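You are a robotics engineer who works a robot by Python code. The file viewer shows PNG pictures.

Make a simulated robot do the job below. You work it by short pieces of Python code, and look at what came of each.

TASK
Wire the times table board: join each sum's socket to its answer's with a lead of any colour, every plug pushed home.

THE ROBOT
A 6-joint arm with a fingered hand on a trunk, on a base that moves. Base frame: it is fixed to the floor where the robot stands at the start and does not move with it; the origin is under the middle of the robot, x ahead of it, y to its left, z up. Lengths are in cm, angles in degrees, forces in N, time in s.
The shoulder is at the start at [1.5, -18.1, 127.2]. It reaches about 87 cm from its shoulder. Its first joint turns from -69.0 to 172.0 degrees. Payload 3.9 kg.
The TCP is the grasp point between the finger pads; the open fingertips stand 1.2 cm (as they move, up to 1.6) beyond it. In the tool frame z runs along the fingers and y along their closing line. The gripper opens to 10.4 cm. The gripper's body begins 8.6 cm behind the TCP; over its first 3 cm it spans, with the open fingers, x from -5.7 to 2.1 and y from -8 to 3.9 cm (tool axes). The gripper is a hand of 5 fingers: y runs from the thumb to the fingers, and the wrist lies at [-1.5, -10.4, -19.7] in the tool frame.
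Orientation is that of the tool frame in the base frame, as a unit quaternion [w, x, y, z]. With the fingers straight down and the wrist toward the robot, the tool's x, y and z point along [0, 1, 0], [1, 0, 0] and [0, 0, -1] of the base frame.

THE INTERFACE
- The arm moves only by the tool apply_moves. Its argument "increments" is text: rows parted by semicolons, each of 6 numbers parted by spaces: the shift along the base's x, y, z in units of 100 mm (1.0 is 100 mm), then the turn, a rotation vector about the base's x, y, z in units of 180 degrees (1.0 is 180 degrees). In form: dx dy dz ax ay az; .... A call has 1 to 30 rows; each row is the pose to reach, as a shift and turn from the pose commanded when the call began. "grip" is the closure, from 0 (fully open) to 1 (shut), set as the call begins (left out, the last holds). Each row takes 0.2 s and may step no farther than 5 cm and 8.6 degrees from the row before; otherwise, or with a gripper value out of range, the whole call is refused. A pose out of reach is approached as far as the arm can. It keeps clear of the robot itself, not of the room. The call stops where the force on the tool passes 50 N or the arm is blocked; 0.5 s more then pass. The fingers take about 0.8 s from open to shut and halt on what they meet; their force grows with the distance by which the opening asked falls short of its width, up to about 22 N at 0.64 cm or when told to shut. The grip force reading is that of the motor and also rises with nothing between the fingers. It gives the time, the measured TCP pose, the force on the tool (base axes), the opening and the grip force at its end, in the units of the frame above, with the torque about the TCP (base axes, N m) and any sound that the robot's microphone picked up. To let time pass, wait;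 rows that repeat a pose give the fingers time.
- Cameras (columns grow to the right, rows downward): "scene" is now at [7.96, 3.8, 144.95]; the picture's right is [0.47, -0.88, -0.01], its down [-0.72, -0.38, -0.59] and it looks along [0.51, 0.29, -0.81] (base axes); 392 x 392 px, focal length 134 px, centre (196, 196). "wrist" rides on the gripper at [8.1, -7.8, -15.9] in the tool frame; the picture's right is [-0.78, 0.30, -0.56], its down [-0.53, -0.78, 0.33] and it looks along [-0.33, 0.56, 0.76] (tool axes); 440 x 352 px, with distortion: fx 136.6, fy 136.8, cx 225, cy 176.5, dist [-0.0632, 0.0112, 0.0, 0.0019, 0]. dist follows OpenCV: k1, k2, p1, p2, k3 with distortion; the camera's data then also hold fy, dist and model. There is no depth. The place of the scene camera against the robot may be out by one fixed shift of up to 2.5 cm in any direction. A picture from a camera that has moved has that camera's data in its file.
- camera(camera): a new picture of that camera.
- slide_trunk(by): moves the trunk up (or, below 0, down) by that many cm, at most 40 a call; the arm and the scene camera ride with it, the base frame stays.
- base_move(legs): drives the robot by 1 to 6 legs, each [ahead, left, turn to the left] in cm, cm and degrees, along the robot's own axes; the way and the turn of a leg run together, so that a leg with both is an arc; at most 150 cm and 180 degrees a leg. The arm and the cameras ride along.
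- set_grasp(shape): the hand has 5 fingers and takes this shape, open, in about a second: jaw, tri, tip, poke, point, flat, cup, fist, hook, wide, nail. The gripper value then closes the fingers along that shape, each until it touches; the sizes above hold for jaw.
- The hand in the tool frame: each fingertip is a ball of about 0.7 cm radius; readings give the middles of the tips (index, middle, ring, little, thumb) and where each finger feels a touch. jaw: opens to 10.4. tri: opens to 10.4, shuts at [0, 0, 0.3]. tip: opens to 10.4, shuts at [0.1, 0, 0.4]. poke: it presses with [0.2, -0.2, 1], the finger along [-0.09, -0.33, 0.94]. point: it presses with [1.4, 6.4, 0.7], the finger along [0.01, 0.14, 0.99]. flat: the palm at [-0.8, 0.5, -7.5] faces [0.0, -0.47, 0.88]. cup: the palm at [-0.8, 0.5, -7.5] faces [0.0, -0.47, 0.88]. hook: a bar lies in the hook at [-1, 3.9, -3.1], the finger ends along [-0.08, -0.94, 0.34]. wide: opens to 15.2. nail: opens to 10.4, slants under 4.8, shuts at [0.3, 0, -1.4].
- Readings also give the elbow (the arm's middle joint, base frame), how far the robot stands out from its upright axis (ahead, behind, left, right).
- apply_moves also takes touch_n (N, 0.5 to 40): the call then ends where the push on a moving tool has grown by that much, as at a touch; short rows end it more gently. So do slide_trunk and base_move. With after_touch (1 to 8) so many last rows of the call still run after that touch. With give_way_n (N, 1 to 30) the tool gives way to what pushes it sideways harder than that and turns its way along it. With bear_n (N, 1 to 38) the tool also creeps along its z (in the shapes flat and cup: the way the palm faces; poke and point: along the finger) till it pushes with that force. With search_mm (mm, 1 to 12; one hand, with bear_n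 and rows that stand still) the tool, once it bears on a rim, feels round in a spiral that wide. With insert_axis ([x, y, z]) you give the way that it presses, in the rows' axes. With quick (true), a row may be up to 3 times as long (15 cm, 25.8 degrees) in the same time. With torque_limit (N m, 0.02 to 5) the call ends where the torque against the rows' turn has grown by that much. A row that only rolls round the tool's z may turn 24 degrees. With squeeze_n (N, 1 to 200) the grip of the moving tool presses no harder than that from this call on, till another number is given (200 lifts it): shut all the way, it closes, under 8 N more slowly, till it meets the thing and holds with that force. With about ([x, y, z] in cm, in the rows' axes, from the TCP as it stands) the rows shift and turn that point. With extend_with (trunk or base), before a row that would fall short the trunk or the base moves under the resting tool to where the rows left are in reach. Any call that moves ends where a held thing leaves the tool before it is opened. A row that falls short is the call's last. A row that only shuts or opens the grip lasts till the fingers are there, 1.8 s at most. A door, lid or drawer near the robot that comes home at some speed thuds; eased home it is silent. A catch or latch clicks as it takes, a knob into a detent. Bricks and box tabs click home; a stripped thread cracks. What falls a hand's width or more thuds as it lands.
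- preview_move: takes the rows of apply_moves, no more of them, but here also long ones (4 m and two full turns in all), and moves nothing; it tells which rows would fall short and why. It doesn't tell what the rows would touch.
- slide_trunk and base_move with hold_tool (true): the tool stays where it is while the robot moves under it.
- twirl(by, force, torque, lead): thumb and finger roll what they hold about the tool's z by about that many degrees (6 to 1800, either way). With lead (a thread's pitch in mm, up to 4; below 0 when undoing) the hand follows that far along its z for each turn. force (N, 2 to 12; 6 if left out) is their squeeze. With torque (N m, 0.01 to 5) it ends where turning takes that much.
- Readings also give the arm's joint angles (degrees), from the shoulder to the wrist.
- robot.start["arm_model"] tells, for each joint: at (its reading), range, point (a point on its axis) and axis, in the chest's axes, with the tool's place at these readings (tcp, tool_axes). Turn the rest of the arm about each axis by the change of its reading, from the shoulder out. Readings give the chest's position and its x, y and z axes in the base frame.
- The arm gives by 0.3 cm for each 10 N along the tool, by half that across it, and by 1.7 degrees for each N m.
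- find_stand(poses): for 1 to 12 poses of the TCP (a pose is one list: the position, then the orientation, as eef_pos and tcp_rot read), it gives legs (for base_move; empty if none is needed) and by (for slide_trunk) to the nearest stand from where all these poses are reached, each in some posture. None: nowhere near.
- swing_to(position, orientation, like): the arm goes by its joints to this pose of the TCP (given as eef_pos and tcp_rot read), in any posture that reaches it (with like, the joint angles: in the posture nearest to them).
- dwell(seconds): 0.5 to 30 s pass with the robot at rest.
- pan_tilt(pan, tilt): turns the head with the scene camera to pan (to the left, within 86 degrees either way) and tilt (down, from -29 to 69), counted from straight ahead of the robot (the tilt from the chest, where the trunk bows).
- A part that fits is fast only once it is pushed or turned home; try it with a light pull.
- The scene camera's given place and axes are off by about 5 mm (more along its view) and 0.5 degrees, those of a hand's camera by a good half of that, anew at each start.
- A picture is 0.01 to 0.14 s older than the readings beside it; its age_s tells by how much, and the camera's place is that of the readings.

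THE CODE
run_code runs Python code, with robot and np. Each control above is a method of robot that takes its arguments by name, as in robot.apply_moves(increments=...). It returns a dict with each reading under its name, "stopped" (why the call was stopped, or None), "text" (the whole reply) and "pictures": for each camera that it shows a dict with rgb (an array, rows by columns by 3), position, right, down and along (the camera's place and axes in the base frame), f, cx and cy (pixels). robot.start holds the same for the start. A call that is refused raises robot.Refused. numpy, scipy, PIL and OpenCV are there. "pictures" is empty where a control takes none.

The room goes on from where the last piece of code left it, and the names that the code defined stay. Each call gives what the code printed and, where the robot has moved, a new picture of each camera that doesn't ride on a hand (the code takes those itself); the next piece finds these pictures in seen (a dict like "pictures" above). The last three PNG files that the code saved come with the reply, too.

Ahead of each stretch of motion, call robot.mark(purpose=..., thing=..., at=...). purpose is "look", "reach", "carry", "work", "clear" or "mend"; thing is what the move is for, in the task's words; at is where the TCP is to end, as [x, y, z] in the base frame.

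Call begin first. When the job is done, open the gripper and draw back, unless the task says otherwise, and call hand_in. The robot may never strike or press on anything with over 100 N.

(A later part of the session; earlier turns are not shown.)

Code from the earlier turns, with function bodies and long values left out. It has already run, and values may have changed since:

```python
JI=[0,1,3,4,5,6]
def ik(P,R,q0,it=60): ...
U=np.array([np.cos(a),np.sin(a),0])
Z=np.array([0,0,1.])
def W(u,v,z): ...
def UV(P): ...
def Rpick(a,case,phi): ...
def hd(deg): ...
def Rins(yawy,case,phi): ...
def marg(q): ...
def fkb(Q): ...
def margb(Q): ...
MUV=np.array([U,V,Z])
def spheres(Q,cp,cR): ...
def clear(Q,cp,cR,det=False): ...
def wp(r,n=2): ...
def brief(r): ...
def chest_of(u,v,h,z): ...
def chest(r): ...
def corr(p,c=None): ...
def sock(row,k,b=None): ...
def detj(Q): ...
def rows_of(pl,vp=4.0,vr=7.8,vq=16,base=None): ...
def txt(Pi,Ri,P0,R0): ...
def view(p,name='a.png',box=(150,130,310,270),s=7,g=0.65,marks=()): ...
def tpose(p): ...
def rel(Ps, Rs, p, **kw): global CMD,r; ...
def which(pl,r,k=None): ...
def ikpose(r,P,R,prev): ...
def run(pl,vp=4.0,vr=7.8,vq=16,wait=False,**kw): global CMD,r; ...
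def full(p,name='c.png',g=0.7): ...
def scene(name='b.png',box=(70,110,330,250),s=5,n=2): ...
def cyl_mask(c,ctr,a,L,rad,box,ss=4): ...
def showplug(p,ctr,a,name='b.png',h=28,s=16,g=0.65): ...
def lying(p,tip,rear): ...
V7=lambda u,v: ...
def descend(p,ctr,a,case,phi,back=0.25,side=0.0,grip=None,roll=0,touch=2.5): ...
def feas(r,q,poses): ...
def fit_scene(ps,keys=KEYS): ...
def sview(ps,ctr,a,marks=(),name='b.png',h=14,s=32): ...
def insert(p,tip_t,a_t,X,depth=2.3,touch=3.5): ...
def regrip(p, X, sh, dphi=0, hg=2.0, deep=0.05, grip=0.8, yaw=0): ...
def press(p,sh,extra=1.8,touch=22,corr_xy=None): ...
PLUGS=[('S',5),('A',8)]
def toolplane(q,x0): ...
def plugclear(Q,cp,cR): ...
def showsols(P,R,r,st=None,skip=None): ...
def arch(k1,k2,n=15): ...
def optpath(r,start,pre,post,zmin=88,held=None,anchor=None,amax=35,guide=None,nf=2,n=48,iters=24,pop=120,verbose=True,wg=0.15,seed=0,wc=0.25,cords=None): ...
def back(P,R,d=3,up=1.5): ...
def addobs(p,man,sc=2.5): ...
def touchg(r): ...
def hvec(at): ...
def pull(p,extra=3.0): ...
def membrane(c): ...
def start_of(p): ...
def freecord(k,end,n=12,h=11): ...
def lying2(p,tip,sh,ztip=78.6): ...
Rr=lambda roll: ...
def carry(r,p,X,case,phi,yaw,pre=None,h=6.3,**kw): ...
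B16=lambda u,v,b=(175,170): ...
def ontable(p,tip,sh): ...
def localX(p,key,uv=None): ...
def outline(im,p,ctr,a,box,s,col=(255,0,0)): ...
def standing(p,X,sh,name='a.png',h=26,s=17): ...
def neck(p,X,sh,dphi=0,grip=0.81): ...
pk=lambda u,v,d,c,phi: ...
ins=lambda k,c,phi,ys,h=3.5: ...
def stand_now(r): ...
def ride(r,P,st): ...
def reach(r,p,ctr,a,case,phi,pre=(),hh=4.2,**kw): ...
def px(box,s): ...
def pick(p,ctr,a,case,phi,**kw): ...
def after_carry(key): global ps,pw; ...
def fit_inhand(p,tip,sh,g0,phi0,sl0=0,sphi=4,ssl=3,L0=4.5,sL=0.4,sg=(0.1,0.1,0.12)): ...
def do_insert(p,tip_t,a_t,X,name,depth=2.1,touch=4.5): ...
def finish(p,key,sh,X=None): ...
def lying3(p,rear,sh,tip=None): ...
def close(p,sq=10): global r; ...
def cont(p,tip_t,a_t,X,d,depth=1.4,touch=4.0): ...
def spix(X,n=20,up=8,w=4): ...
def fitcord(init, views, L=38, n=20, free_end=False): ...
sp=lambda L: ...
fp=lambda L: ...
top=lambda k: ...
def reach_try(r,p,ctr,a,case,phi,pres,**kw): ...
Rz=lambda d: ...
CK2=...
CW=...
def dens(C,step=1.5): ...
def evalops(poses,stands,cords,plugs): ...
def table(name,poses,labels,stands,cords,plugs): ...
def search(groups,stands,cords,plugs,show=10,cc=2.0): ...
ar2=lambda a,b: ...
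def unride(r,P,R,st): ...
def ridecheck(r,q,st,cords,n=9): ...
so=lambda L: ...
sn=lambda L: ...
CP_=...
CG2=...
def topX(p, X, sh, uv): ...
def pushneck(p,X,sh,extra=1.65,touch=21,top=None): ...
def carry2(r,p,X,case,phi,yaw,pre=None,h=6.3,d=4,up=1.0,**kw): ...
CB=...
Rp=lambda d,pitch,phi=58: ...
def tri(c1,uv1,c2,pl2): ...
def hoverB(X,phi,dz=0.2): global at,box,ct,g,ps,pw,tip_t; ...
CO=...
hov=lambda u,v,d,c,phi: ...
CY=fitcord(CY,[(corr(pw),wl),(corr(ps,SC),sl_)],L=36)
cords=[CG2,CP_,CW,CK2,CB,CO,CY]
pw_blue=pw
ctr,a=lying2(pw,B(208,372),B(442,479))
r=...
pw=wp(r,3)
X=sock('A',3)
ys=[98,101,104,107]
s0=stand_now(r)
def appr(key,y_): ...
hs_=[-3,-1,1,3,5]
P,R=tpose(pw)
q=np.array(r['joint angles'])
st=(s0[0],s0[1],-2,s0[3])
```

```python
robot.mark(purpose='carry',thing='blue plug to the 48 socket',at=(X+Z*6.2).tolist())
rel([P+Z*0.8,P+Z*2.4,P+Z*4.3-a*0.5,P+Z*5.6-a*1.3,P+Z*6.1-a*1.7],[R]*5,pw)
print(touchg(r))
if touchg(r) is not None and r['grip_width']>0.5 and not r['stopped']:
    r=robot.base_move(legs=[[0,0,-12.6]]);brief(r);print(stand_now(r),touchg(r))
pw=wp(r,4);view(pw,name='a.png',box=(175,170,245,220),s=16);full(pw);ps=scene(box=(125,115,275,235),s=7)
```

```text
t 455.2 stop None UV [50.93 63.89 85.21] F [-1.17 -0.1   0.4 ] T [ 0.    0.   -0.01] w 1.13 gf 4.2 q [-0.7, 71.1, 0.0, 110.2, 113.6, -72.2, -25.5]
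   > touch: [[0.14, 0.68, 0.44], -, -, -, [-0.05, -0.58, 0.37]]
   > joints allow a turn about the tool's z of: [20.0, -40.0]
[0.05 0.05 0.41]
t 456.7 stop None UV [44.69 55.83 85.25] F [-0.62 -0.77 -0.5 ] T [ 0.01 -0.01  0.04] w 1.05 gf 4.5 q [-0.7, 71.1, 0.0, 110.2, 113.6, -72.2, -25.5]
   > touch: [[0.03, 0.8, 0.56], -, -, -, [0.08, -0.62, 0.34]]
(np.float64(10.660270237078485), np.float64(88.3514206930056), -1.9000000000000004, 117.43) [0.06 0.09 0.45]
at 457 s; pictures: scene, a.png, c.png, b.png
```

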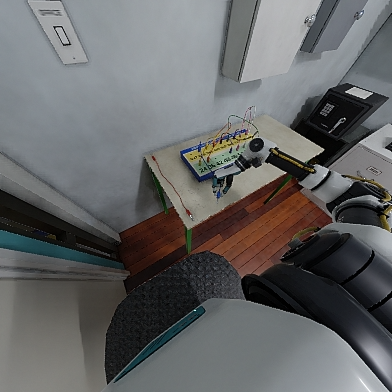

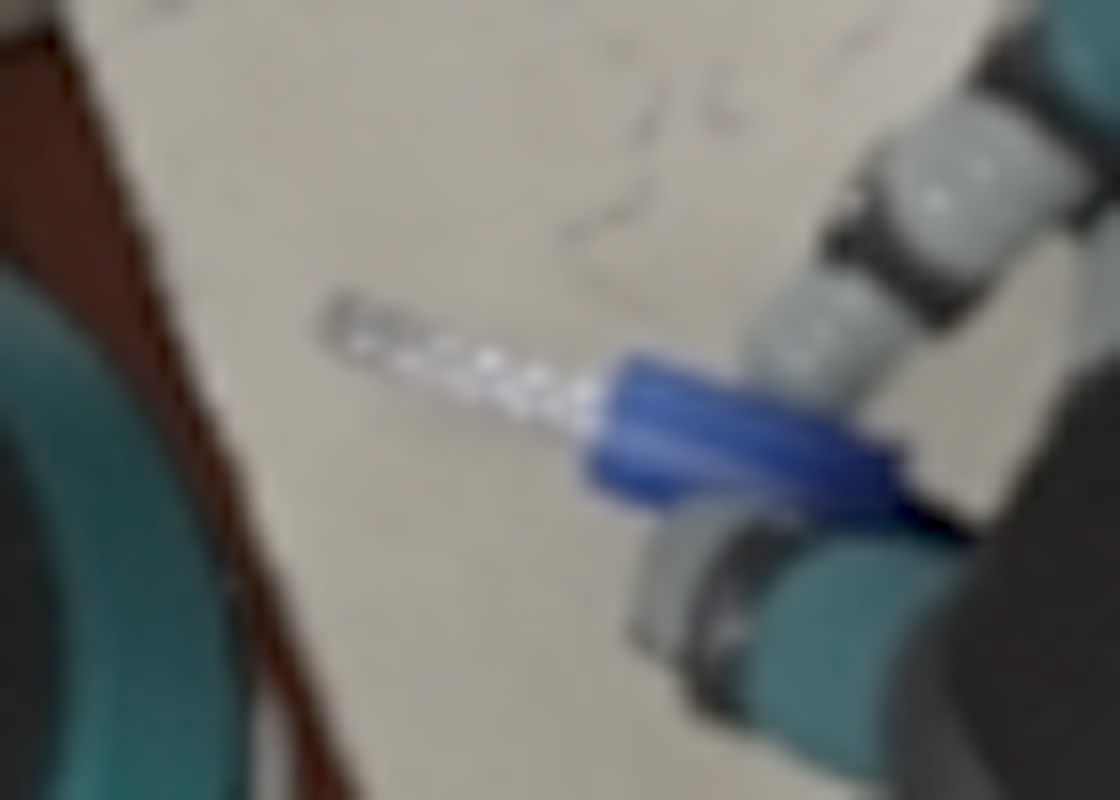

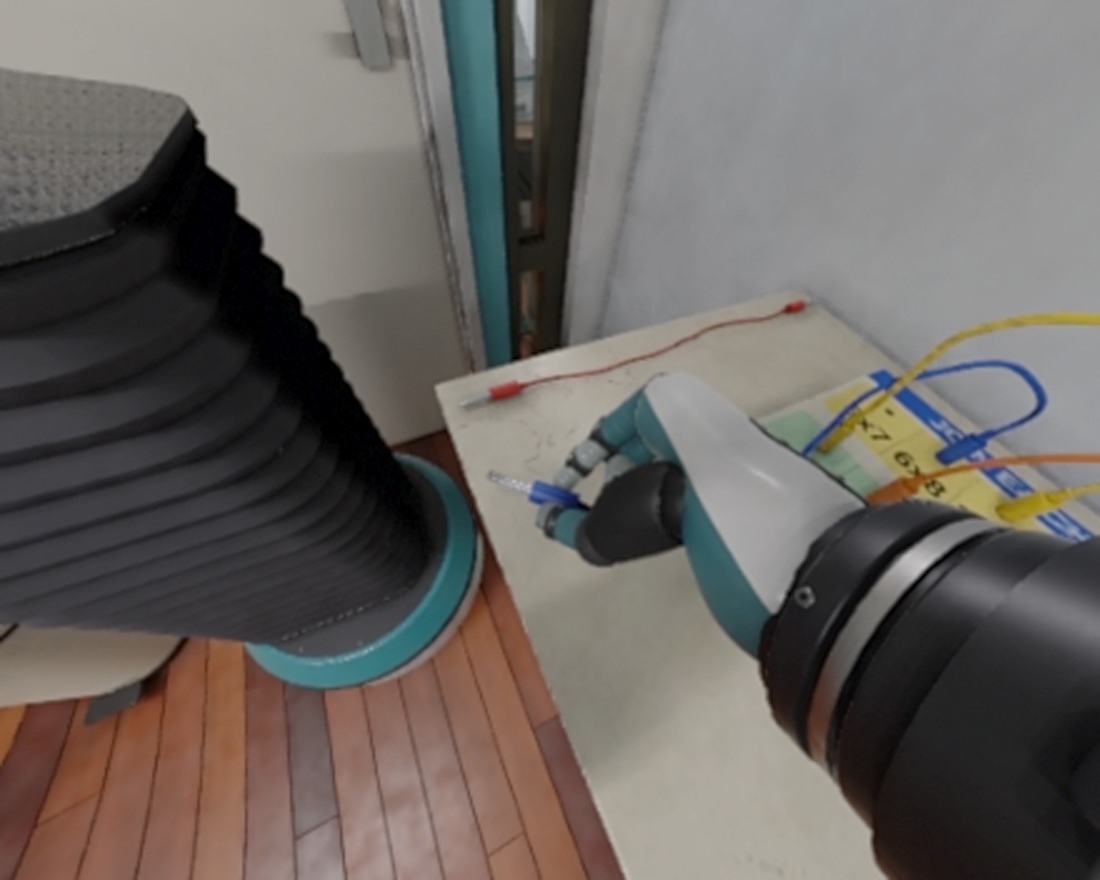

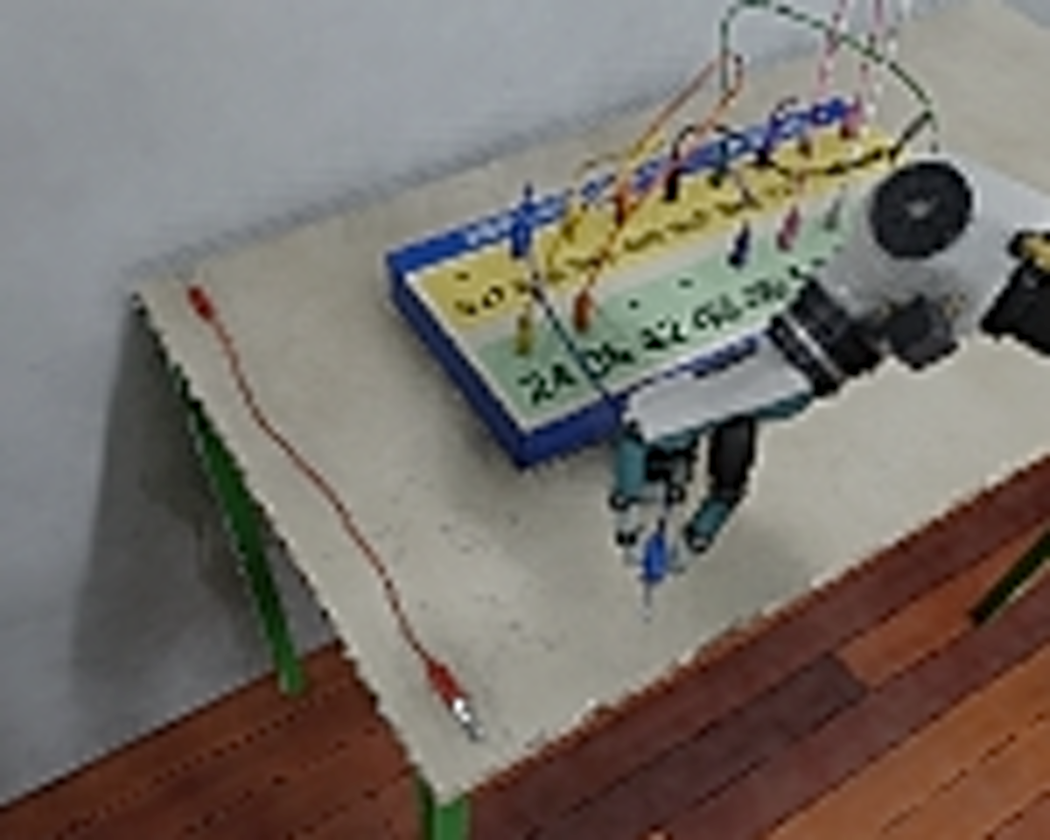

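```python
P,R=tpose(pw);X=sock('A',3)
pl=carry2(r,pw,X,'A',58,85,pre=[],zmin=85,wc=1,d=4,up=1.0,h=6.2,anchor=top(('S',1)),amax=31)
print(np.round(pl['Q'][::9][:,JI]))
```

```text
ok True cost 15.9 marg 24 det -13.0..-6.9 hand 6.8 arm 14.5 rows 16 end [  19.   62.   78.  113.  -59. -131.]
    (45 56 85.4) (47 53 86.4) (49 50 87.5) (52 48 88.6) (54 46 89.6) (55 44 90.6) (57 42 91.6) (58 41 92.1) (59 40 92.1) (60 38 91.8) (61 38 91.0) (61 37 89.7) (63 36 89.5)
    plugs [12.7 11.4 10.1  9.6  9.6  8.7  8.5  8.3  7.   5.6  4.4  2.8] 
    cords [13.1 11.   8.3  7.1  6.2  5.8  5.5  5.   4.3  4.   4.3  3.4]
   [  20.   58.   74.  112.  -60. -135.] e 0.00 marg 37 det -14.4 hand 3.2 arm 11.5
every row is in reach
    tip (41 59 84.9) (44 56 85.2) (46 53 85.7) (49 51 86.1) (51 48 86.3) (53 46 86.8) (55 44 87.3) (57 42 87.5) (59 40 87.3) (60 39 86.9) (61 38 86.1) (62 37 84.9) (64 36 84.6)
[[  -1.   71.  110.  114.  -72.  -26.]
 [   1.   75.  103.  122.  -69.  -45.]
 [   2.   78.   97.  128.  -65.  -63.]
 [   3.   79.   93.  133.  -62.  -80.]
 [   3.   80.   89.  137.  -60.  -97.]
 [   3.   81.   87.  140.  -57. -111.]
 [   3.   81.   86.  140.  -54. -123.]
 [   3.   80.   86.  139.  -50. -133.]
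 [   3.   78.   85.  136.  -47. -139.]
 [   8.   72.   83.  128.  -50. -137.]]
at 457 s; pictures: scene
```

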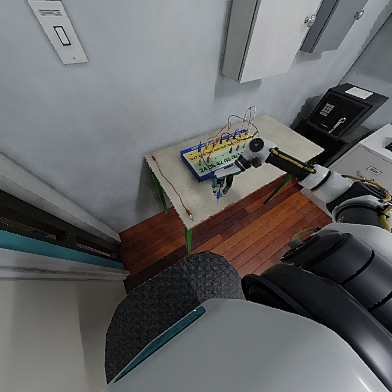

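```python
robot.mark(purpose='carry',thing='blue plug to the 48 socket',at=(X+Z*6.2).tolist())
run(pl,3.0);after_carry(('A',3));ps=scene(box=(150,110,270,200),s=9)
```

```text
t 461.0 stop None UV [65.01 36.9  89.19] F [ 1.36  0.05 -0.5 ] T [-0.01  0.    0.01] w 1.17 gf 4.2 q [18.1, 62.8, 0.0, 79.5, 114.0, -57.3, -130.6]
   > touch: [[0.06, 0.68, 0.4], -, -, -, [0.08, -0.71, 0.39]]
   > joints allow a turn about the tool's z of: [50.0, -80.0]
rows 16 err [-0.04  0.03 -0.04] [-0.09 -0.44  0.17]
[[0.09, 1.16, 0.37], [-0.66, -0.27, -5.65], [-2.48, -0.42, -6.44], [-3.58, -0.54, -6.91], [0.1, -1.37, 0.32]] [ 0.07 -0.01  0.4 ]
at 461 s; pictures: scene, a.png, c.png, b.png
```

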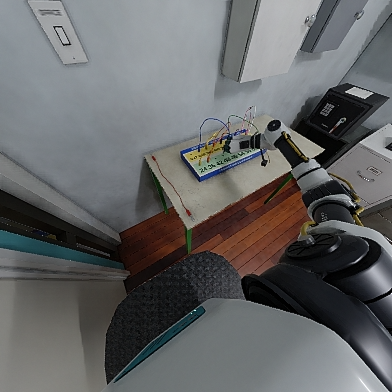

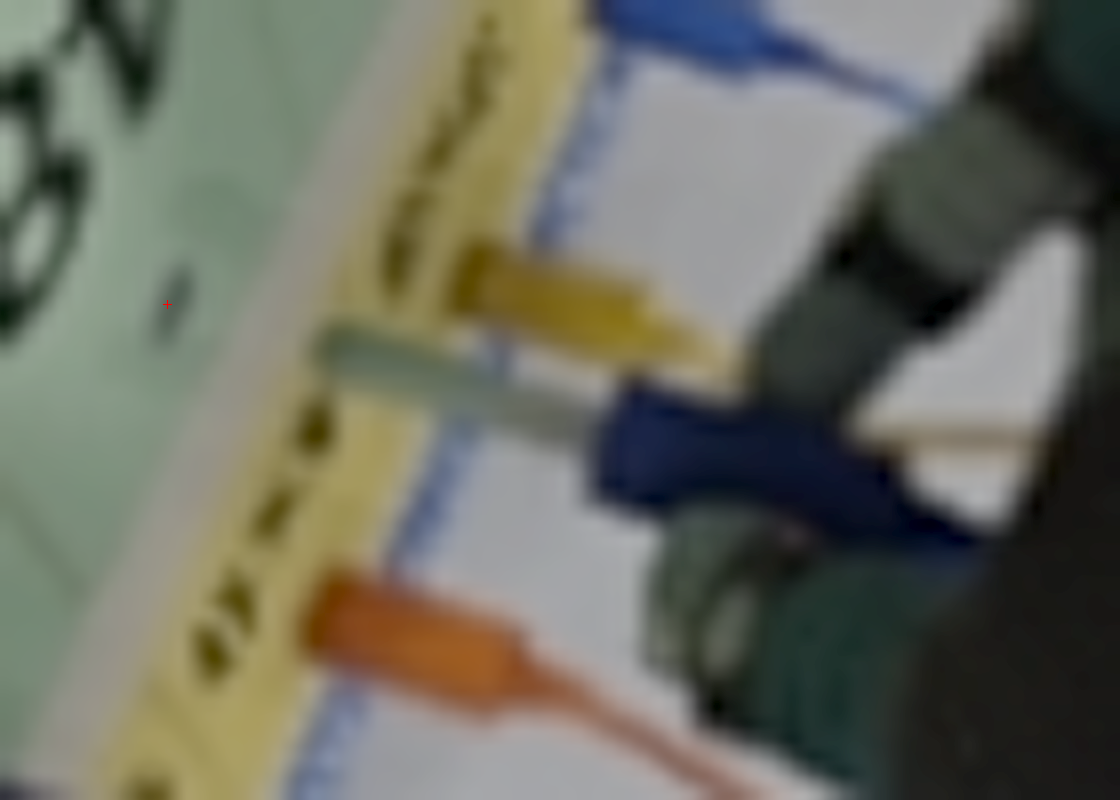

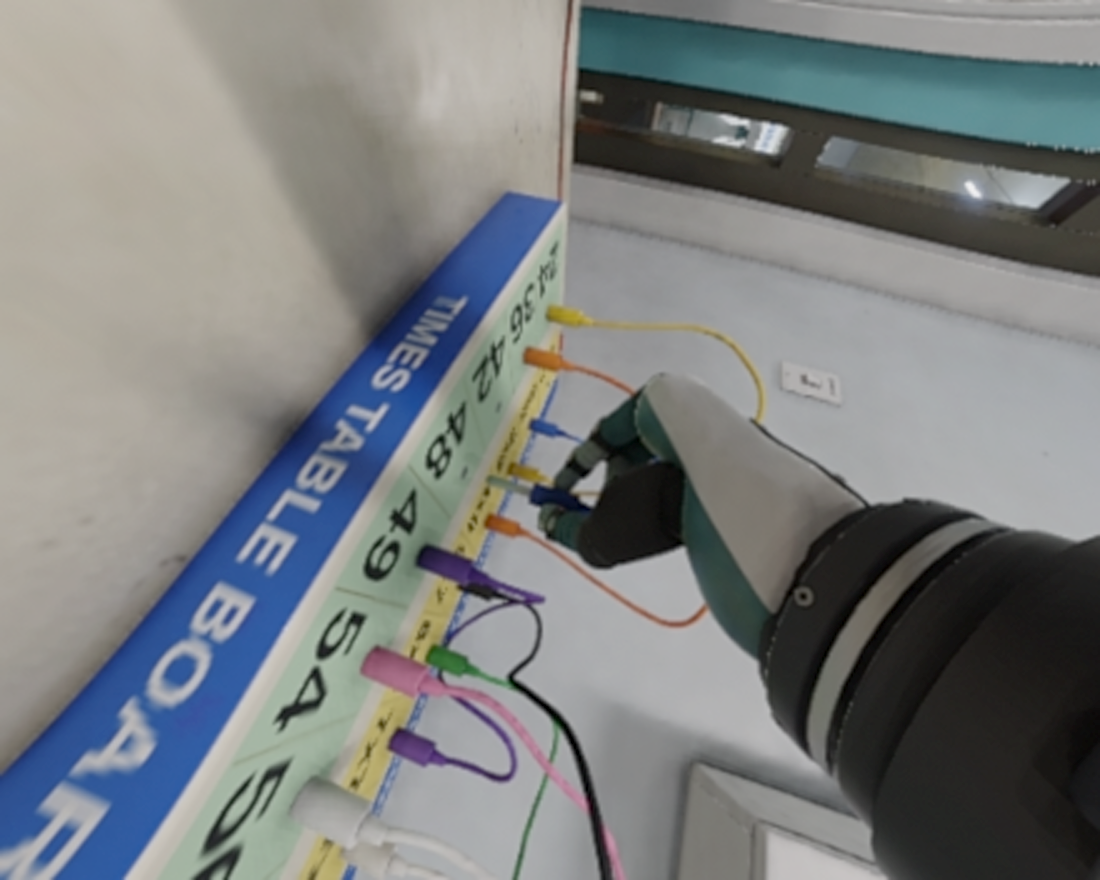

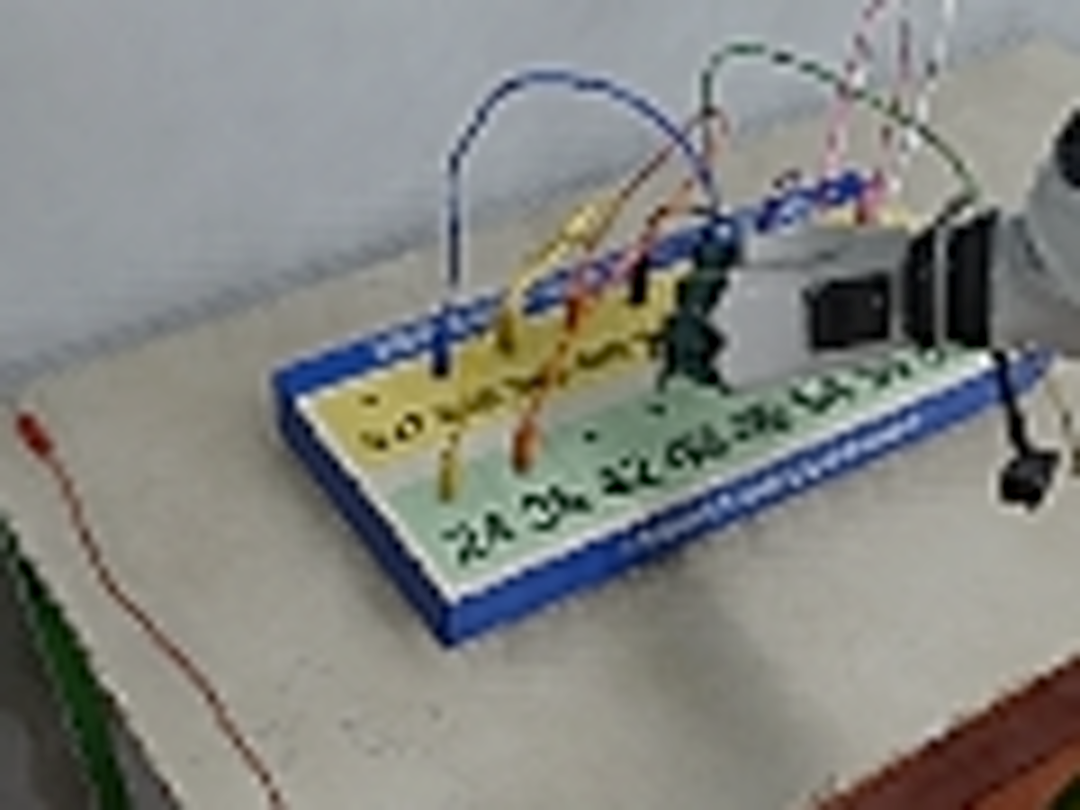

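```python
key=('A',3)
tip_t,a_t=fit_inhand(pw,B16(314,346),B16(602,441),touchg(r)*[1,0,1]+[0,-0.05,0],58.3,sl0=0,sphi=3,ssl=2.5)
X=localX(pw,key,B16(172,307))
ps9=ps;pw9=pw
```

```text
g [ 0.05 -0.07  0.44] phi 55.4 slope 1.2 L 4.55 tip [3.8  0.02 3.02] sd [0.07 0.08 0.16] res [-0.75 -0.15  0.77 -0.   -0.16 -0.19  0.36 -0.97  0.46  0.13]
socket off [ 0.02 -0.01  0.05]
at 461 s; pictures: none, as the robot has not moved
```

```python
pw=do_insert(pw,tip_t,a_t,X,'blue plug into the 48 socket',depth=1.45,touch=4.5)
```

```text
[  21.   61.   78.  108.  -61. -127.] e 0.00 marg 45 det -13.6 hand 6.3 arm 14.5
   [  21.   58.   76.  107.  -61. -130.] e 0.00 marg 42 det -14.5 hand 4.0 arm 12.5
t 464.4 stop stopped in row 13: the force on the tool changed by as much as was asked; the commanded pose now lies on the row's line, as far along as the tool got UV [65.19 36.88 86.75] F [-1.17 -1.65  2.4 ] T [-0.03  0.02  0.01] w 1.09 gf 8.1 q [21.0, 58.5, 0.0, 76.6, 107.4, -61.2, -129.1]
   > touch: [[0.1, 0.57, 0.39], -, -, -, [0.03, -0.76, 0.35]]
   > joints allow a turn about the tool's z of: [60.0, -80.0]
   > stopped in row 13: the force on the tool changed by as much as was asked; the commanded pose now lies on the row's line, as far along as the tool got
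tip - socket [ 0.07  0.06 -1.08]
at 464 s; pictures: scene, a.png
```

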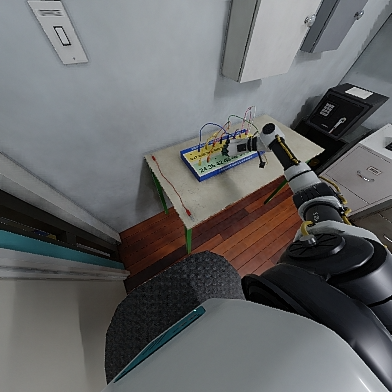

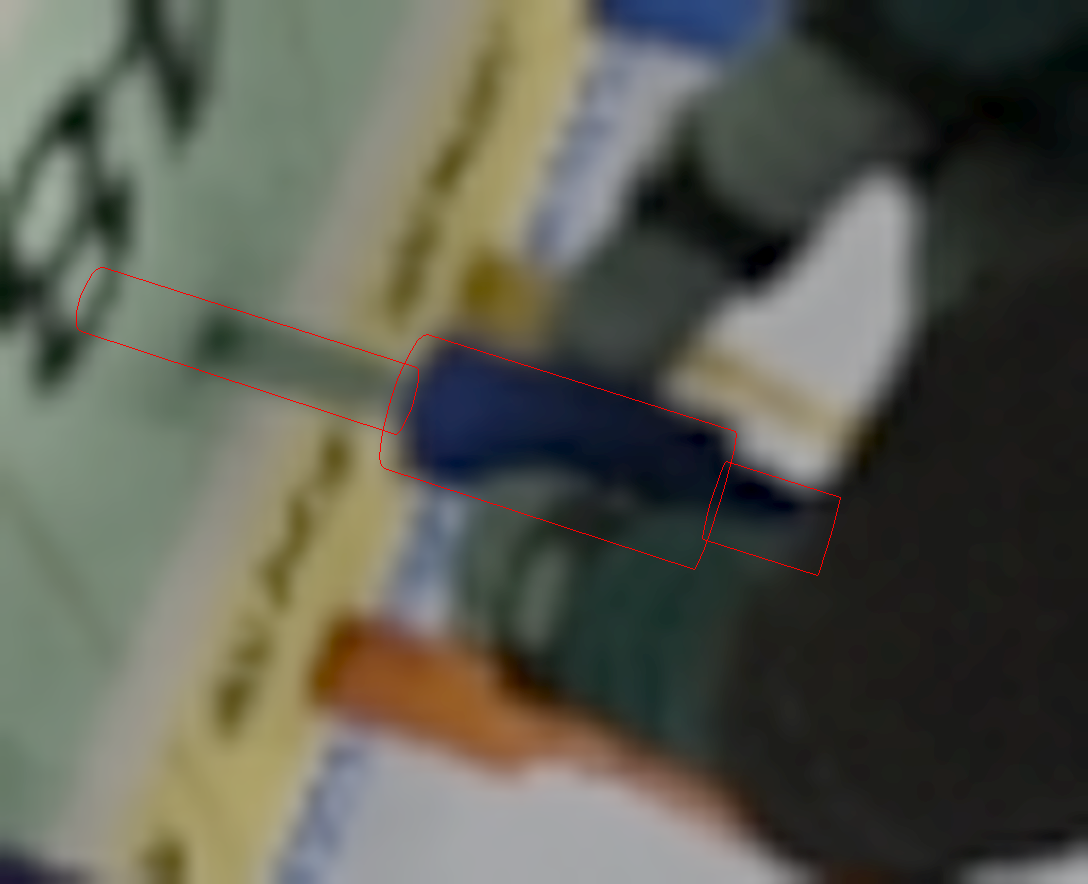

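```python
pw=neck(pw,X,1.9);standing(pw,X,1.9);print(r['fingertips'])
```

```text
t 466.1 stop None UV [65.22 36.89 88.29] F [ 0.48 -0.13  0.4 ] T [ 0.02 -0.01  0.01] w 1.73 gf 0.1 q [20.8, 60.3, 0.0, 78.6, 108.2, -60.9, -127.0]
   > joints allow a turn about the tool's z of: [60.0, -80.0]
pinch point - socket [-0.03 -0.09  5.27]
[[0.0, 1.74, 0.46], [-0.9, -0.31, -4.79], [-2.56, -0.68, -5.63], [-3.58, -0.75, -6.24], [0.06, -1.85, 0.29]]
at 466 s; pictures: scene, a.png
```

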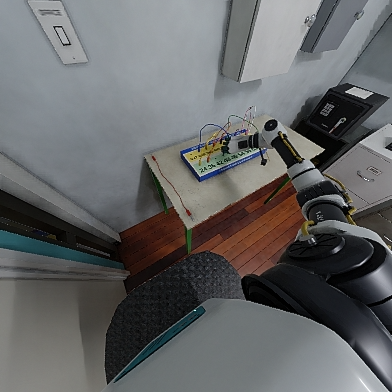

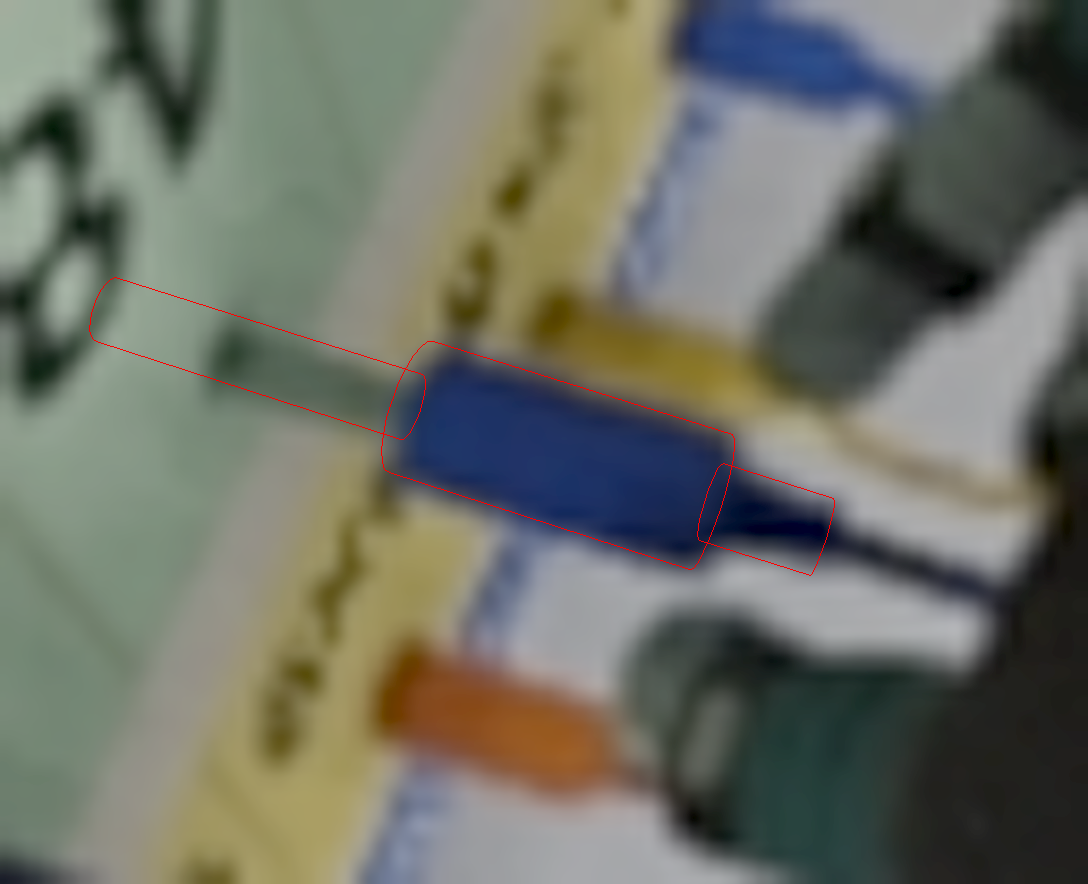

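```python
robot.mark(purpose='work',thing='push blue plug home in the 48 socket',at=(X+Z*3.5).tolist())
pw=finish(pw,key,1.9,X=X);full(pw);ps=scene(box=(150,110,270,200),s=9)
```

```text
t 470.2 stop stopped in row 14: the force on the tool changed by as much as was asked; the commanded pose now lies on the row's line, as far along as the tool got UV [65.26 36.99 86.46] F [ 2.34 -0.52  6.4 ] T [ 0.06 -0.05  0.  ] w 0.33 gf 10.3 q [21.2, 58.0, 0.0, 76.1, 107.5, -61.1, -130.1]
   > touch: [[0.42, 0.38, 0.47], -, -, -, [0.17, -0.5, 0.27]]
   > joints allow a turn about the tool's z of: [60.0, -80.0]
   > heard: snap
   > stopped in row 14: the force on the tool changed by as much as was asked; the commanded pose now lies on the row's line, as far along as the tool got
pinch point - socket [ 0.18 -0.11  3.32]
t 471.1 stop None UV [65.26 36.98 86.71] F [ 3.21 -0.76 -0.7 ] T [ 0.06 -0.02  0.  ] w 0.33 gf 10.3 q [20.9, 58.6, 0.0, 77.1, 107.1, -61.3, -128.3]
   > touch: [[0.34, 0.19, 0.29], -, -, -, [0.2, -0.55, 0.28]]
   > joints allow a turn about the tool's z of: [60.0, -80.0]
TCP [65.36 37.02 86.89]
HOME ('A', 3)
at 471 s; pictures: scene, a.png, c.png, b.png
```

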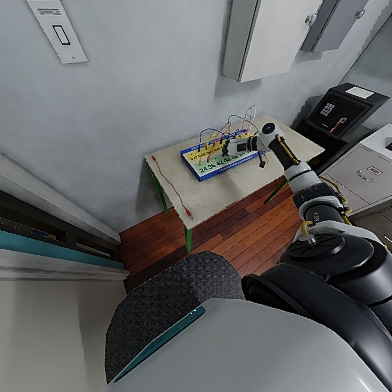

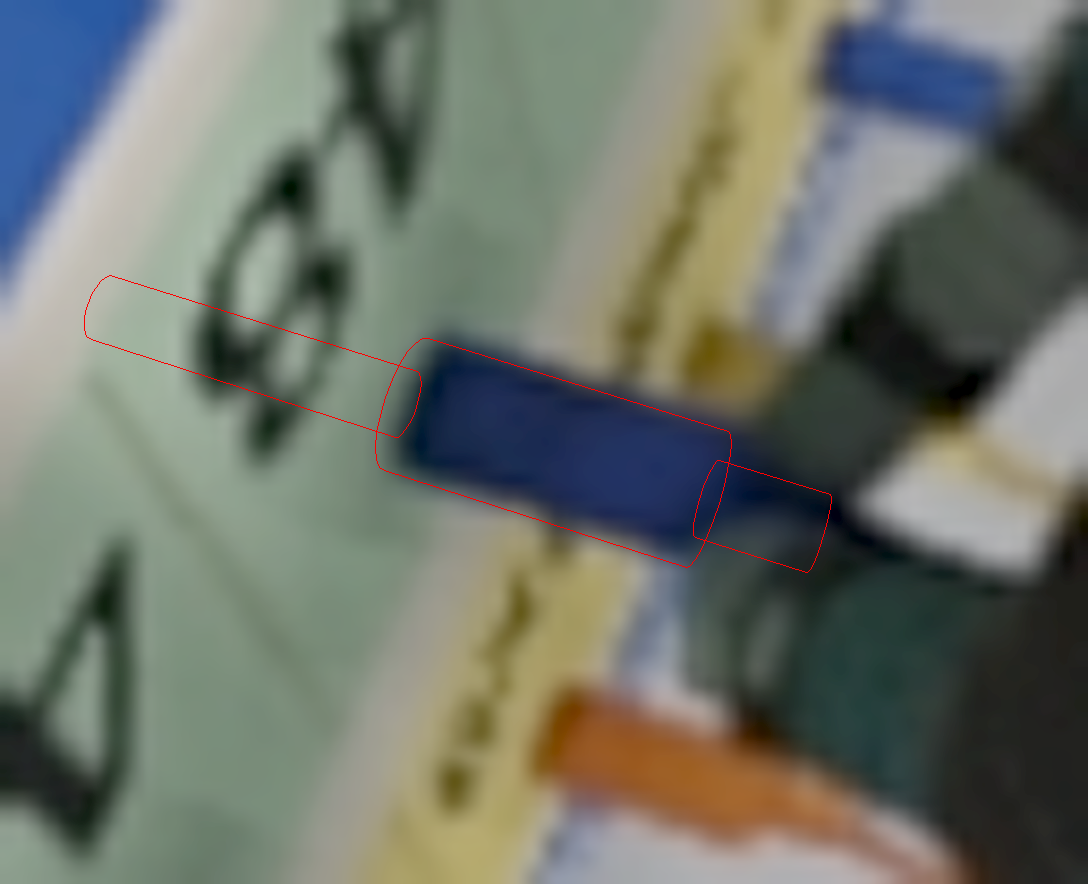

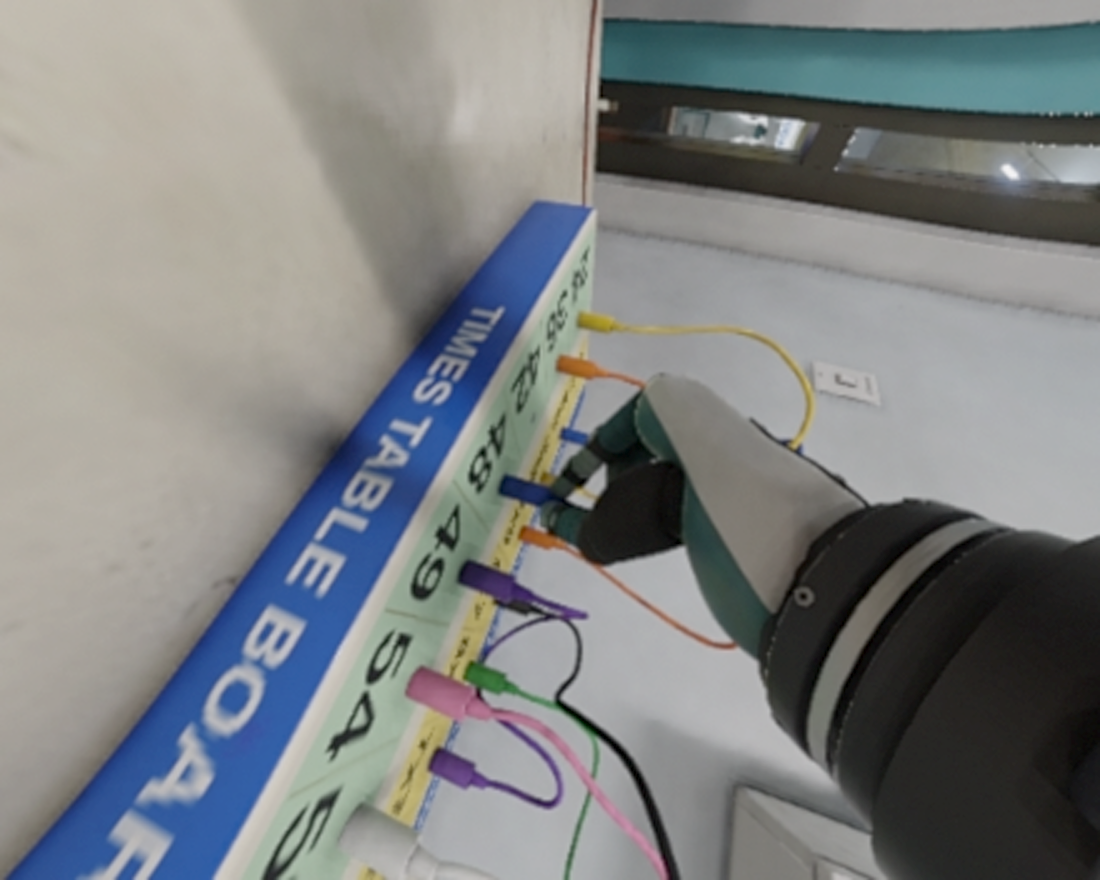

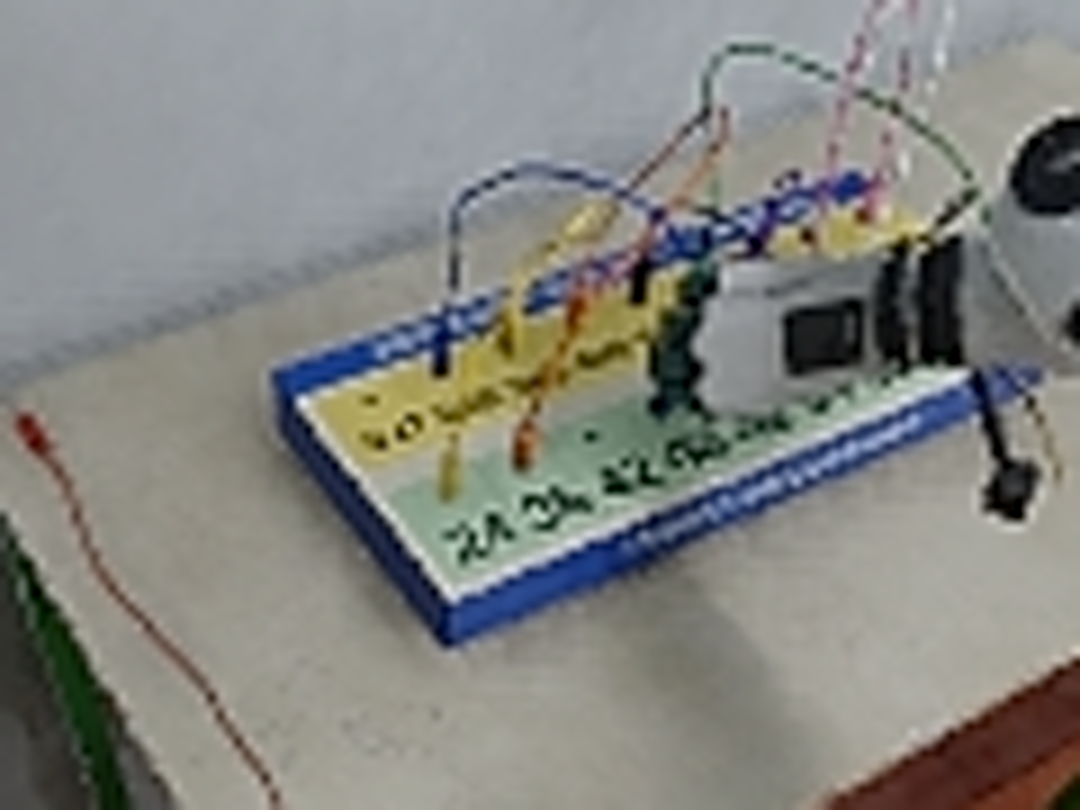

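```python
CBl=np.array([top(('S',1)),[75.3,46.5,90],[75,45,94],[73,43,97],[70,40.5,98],[67.5,38,96],[66,37,92],top(('A',3))])
cords=[CG2,CP_,CW,CK2,CB,CO,CY,CBl];CORDS=[dens(c_) for c_ in cords]
s0=stand_now(r);P,R=tpose(pw);q0=np.array(r['joint angles'])
c=corr(pw_blue);Bw=px((0,0),2.5)
ctrR,aR=lying2(pw_blue,Bw(428,559),Bw(468,574))
groups=[[pk(87.7,70.5,0,'A',59)],[hov(87.7,70.5,0,'A',59)],ins(('S',0),'A',58,[-10,0,10]),[pk(49,70,155,'A',59)],[hov(49,70,155,'A',59)]]
G,B_=search(groups,[(s0[0]+0.5,s0[1]+0.3,h,s0[3]) for h in (12,13,14,15,16,17,18)],cords,PLUGS)
st=(s0[0]+0.5,s0[1]+0.3,15,s0[3])
qh=showsols(W(84.7,70.5,85.3),Rpick(hd(0),'A',59),r,st)[0]
cp,cR=chest(r)
for f in (0.35,0.45,0.55,0.65):
    qm=q0+(qh-q0)*f;Rm=cR@fkb(qm[None])[1][0]
    for uv in ((50,55,90),(51,57,91)):
        q2,e=ik(cR.T@(W(*uv)-cp),cR.T@Rm,qm,80);print(f,uv,np.round(q2[JI]),'e %.2f marg %.0f det %.1f'%(e,marg(q2),detj(q2[None])[0]))
```

```text
pin 2.75 ctr [87.21 70.64 78.65] dir 0.0
(np.float64(11.169929495341377), np.float64(88.64883250255457), 15, 117.54) [24 23 35 29 22] [0 0 0 0 0]
(np.float64(11.169929495341377), np.float64(88.64883250255457), 14, 117.54) [22 20 35 30 26] [0 0 0 0 0]
(np.float64(11.169929495341377), np.float64(88.64883250255457), 13, 117.54) [19 18 36 31 30] [0 0 0 0 0]
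(np.float64(11.169929495341377), np.float64(88.64883250255457), 16, 117.54) [26 25 34 25 17] [0 0 0 0 0]
(np.float64(11.169929495341377), np.float64(88.64883250255457), 12, 117.54) [17 15 34 31 30] [0 0 0 0 0]
(np.float64(11.169929495341377), np.float64(88.64883250255457), 17, 117.54) [27 26 34 21 13] [0 0 0 0 0]
(np.float64(11.169929495341377), np.float64(88.64883250255457), 18, 117.54) [28 28 34 17  7] [0 0 0 0 0]
    [ 48   1  56 -43 -82 114] marg 24 det -33.2 hand 7.1 arm 10.9 plug 17.9 ('A', 0) part 7
0.35 (50, 55, 90) [-14.  87. 138.  57. -48.  24.] e 3.40 marg 6 det 1.1
0.35 (51, 57, 91) [ -6.  74. 138.  54. -62.  22.] e 0.02 marg 6 det -0.4
0.45 (50, 55, 90) [ -4.  70. 137.  52. -74.  39.] e 0.02 marg 7 det -1.1
0.45 (51, 57, 91) [ 10.  47. 137.  45. -97.  28.] e 0.02 marg 7 det -4.2
0.55 (50, 55, 90) [   9.   45.  136.   39. -103.   46.] e 0.00 marg 8 det -4.1
0.55 (51, 57, 91) [  17.   31.  134.   30. -115.   37.] e 0.23 marg 0 det -5.4
0.65 (50, 55, 90) [  15.   29.  134.   19. -115.   52.] e 2.41 marg 0 det -5.7
0.65 (51, 57, 91) [  21.   18.  132.    8. -115.   42.] e 5.54 marg 0 det -7.7
at 471 s; pictures: none, as the robot has not moved
```

```python
st=(s0[0]+0.5,s0[1]+0.3,14.5,s0[3])
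CPd=np.vstack(CORDS);rg=np.random.default_rng(1)
def ridecost(Q):
    mn=np.full((len(Q),3),99.);T=[]
    for s in np.linspace(0,1,5):
        cp_,cR_=chest_of(*(np.array(s0)+(np.array(st)-np.array(s0))*s));ch,ca=clear(Q,cp_,cR_);h,hr,A,ar=spheres(Q,cp_,cR_);X_=np.concatenate([h,A],1)
        dc=(np.sqrt(np.maximum(((X_**2).sum(-1)[...,None]-2*X_@CPd.T+(CPd**2).sum(1)).min(-1),0))-np.r_[hr,ar]).min(1)
        mn=np.minimum(mn,np.c_[ch,ca,dc]);T.append((fkb(Q)[0]@cR_.T+cp_)@MUV.T)
    pos=lambda x:np.maximum(x,0)
    c=pos(5-mn[:,0])**2*3+pos(6-mn[:,1])**2*3+pos(4.5-mn[:,2])**2*3+pos(detj(Q)+9)**2+pos(18-margb(Q))**2*0.5+pos(4-Q[:,1])**2+pos(Q[:,5]+25)**2
    c+=(np.linalg.norm(Q-q0,axis=1)+np.linalg.norm(Q-qh,axis=1))*0.12+(np.linalg.norm(T[0]-UV(P),axis=1)+np.linalg.norm(T[-1]-[84.7,70.5,85.3],axis=1))*0.5+pos(87-T[0][:,2])**2
    return c,mn,T
for f in (0.25,0.5,0.7):
    mu=(q0+(qh-q0)*f)[JI];C=np.eye(6)*22**2
    for it in range(30):
        Xs=rg.multivariate_normal(mu,C,300);Q=np.zeros((300,7));Q[:,JI]=Xs;c,mn,T=ridecost(Q);o=np.argsort(c)[:40];D=Xs[o]-mu;C=0.4*C+0.6*D.T@D/40+0.01*np.eye(6);mu=Xs[o].mean(0)
    k=o[0];print(f,'%.1f'%c[k],np.round(Xs[k]),np.round(mn[k],1),np.round(T[0][k]),np.round(T[-1][k]),'det %.1f'%detj(Q[k][None])[0]);globals()['qm%d'%int(f*100)]=Q[k].copy()
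```

```text
0.25 46.5 [ 41.  13.  83.  12. -74. -46.] [5.3 8.5 4.4] [75. 51. 87.] [83. 71. 87.] det -27.6
0.5 46.5 [ 41.  13.  83.  13. -74. -45.] [5.3 8.4 4.3] [75. 51. 87.] [83. 71. 87.] det -27.5
0.7 46.5 [ 41.  13.  82.  13. -74. -49.] [5.3 8.7 4.4] [75. 51. 87.] [84. 71. 87.] det -27.7
at 471 s; pictures: none, as the robot has not moved
```

```python
def rc2(Q):
    c,mn,T=ridecost(Q);return c+np.maximum(np.linalg.norm((T[0]-[56,55,90])[:,:2],axis=1)-3,0)**2*1.0,mn,T
for f in (0.2,0.4,0.6):
    mu=(q0+(qh-q0)*f)[JI];C=np.eye(6)*22**2
    for it in range(30):
        Xs=rg.multivariate_normal(mu,C,300);Q=np.zeros((300,7));Q[:,JI]=Xs;c,mn,T=rc2(Q);o=np.argsort(c)[:40];D=Xs[o]-mu;C=0.4*C+0.6*D.T@D/40+0.01*np.eye(6);mu=Xs[o].mean(0)
    k=o[0];print(f,'%.1f'%c[k],np.round(Xs[k]),np.round(mn[k],1),np.round(T[0][k]),np.round(T[-1][k]),'det %.1f'%detj(Q[k][None])[0]);globals()['qm%d'%int(f*100)]=Q[k].copy()
pm,Rm=fkb(qm40[None])[:2];Pm=cR@pm[0]+cp;Rm=cR@Rm[0]
pl=optpath(r,(P,R),[back(P,R,4.5,1.0)],[(Pm,Rm)],wc=2,zmin=86)
Pi,Ri=rows_of(pl);print(robot.preview_move(increments=txt(Pi[:30],Ri[:30],P,R))['text'][:300]);print(np.round(pl['Q'][::9][:,JI]))
```

```text
0.2 54.6 [ 21.  49. 105.  84. -83. -70.] [ 5.6 13.9  4.5] [59. 53. 87.] [67. 68. 87.] det -15.1
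0.4 54.6 [ 21.  49. 105.  85. -83. -70.] [ 5.6 14.   4.5] [59. 53. 87.] [67. 68. 87.] det -15.0
0.6 54.6 [ 21.  49. 104.  85. -83. -70.] [ 5.7 14.   4.5] [59. 53. 87.] [67. 68. 87.] det -15.1
ok True cost 20.2 marg 32 det -15.0..-7.9 hand 4.6 arm 12.9 rows 8 end [ 21.  49. 105.  85. -83. -70.]
    hand board 4.6 step 0 part 0
    (65 37 86.9) (63 37 87.3) (61 37 87.6) (61 37 87.9) (61 37 88.3) (61 37 88.6) (61 37 88.7) (60 38 88.6) (60 40 88.7) (60 42 89.0) (60 44 89.1) (59 47 88.5) (59 50 87.7)
    plugs [0.2 1.2 2.7 3.1 3.3 3.4 3.7 3.6 4.5 4.5 4.5 4.5] 
    cords [0.8 1.8 3.3 3.8 3.9 4.  4.3 4.  3.7 2.4 3.  3.7]
every row is in reach
fingertips at the last pose, as now bent (base frame): [[43.5, 67.0, 87.0], [42.4, 65.8, 93.2], [43.7, 65.6, 94.4], [44.7, 65.6, 95.1], [43.5, 65.5, 87.0]]
[[  21.   58.   76.  107.  -62. -129.]
 [  11.   67.   82.  119.  -54. -132.]
 [   4.   73.   85.  127.  -49. -134.]
 [   4.   74.   86.  128.  -49. -134.]
 [   4.   75.   86.  128.  -50. -133.]
 [   4.   75.   86.  128.  -50. -132.]
 [   6.   74.   88.  123.  -54. -125.]
 [  11.   70.   94.  109.  -62. -110.]
 [  15.   64.   99.   98.  -70.  -96.]
 [  18.   57.  102.   91.  -77.  -82.]]
at 471 s; pictures: scene
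```

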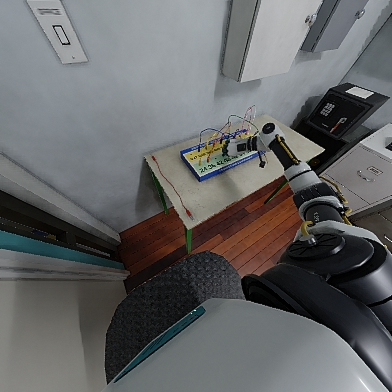

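```python
Pm2=Pm-U*1.3+Z*0.5
pl=optpath(r,(P,R),[back(P,R,5.0,1.2)],[(Pm2,Rm)],wc=4,zmin=86,guide=[(58.5,44,89)])
Pi,Ri=rows_of(pl,3.2);t_=robot.preview_move(increments=txt(Pi[:30],Ri[:30],P,R))['text'];print(t_[:100])
ridecheck(r,pl['Q'][-1],(s0[0],s0[1],14.5,s0[3]),cords,n=5)
```

```text
ok True cost 23.5 marg 33 det -14.5..-6.9 hand 4.6 arm 12.9 rows 9 end [ 18.  53. 108.  88. -79. -69.]
    hand board 4.6 step 0 part 0
    (65 37 86.9) (63 37 87.5) (61 37 87.8) (60 38 88.0) (60 37 88.4) (60 37 88.7) (60 36 88.8) (60 36 88.8) (60 38 88.8) (60 40 88.9) (59 43 89.1) (59 46 88.7) (58 50 88.0)
    plugs [0.2 1.3 3.  3.6 3.6 3.5 3.5 3.9 4.3 5.6 5.1 5.5] 
    cords [0.8 2.  3.7 4.2 4.2 4.1 4.1 4.5 3.8 3.3 2.9 4.4]
every row is in reach
fingertips at the last pose, as now bent (base frame): [[42.2, 66.6, 87.5], [4
leg [0.0, 0.0, 16.4]
  base [11. 88.] tcp [57. 53. 87.] hand 6.1 arm 18.4 cords 5.7
  base [11. 88.] tcp [60. 56. 87.] hand 6.3 arm 17.6 cords 6.2
  base [11. 88.] tcp [62. 60. 87.] hand 6.3 arm 17.3 cords 5.8
  base [11. 88.] tcp [64. 64. 87.] hand 7.3 arm 17.1 cords 5.5
  base [11. 88.] tcp [66. 68. 87.] hand 9.7 arm 15.9 cords 7.2
at 471 s; pictures: scene
```

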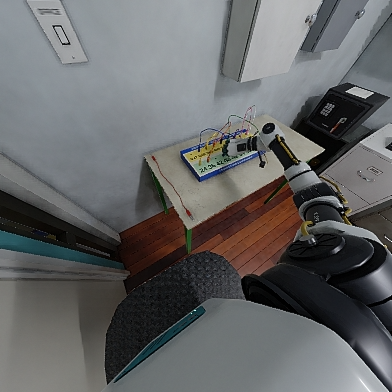

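```python
robot.mark(purpose='clear',thing='blue plug in the 48 socket',at=Pm2.tolist())
run(pl,3.2,wait=True,grip=0.73)
assert not r['stopped']
robot.mark(purpose='reach',thing='red lead, far plug',at=W(87.3,70.6,79.3).tolist())
r=robot.base_move(legs=[[0,0,16.4]]);brief(r);print(stand_now(r))
pw=wp(r,4);full(pw);ps=scene(box=(165,115,315,235),s=7)
```

```text
t 474.8 stop None UV [57.76 52.88 87.89] F [-0.31  0.39  0.  ] T [0.01 0.02 0.01] w 3.13 gf 0.0 q [17.7, 53.8, 0.0, 108.5, 87.8, -79.5, -67.7]
   > joints allow a turn about the tool's z of: [180.0, -30.0]
rows 11 err [-0.24 -0.09  0.3 ] [-0.05 -0.05 -0.29]
t 476.1 stop None UV [66.11 67.84 87.9 ] F [-0.46  0.23  0.5 ] T [ 0.01  0.02 -0.01] w 3.12 gf 0.2 q [17.5, 54.0, 0.0, 108.6, 88.0, -79.3, -67.8]
(np.float64(10.9941832550324), np.float64(88.0134826862042), 14.600000000000001, 117.46)
at 476 s; pictures: scene, c.png, b.png
```

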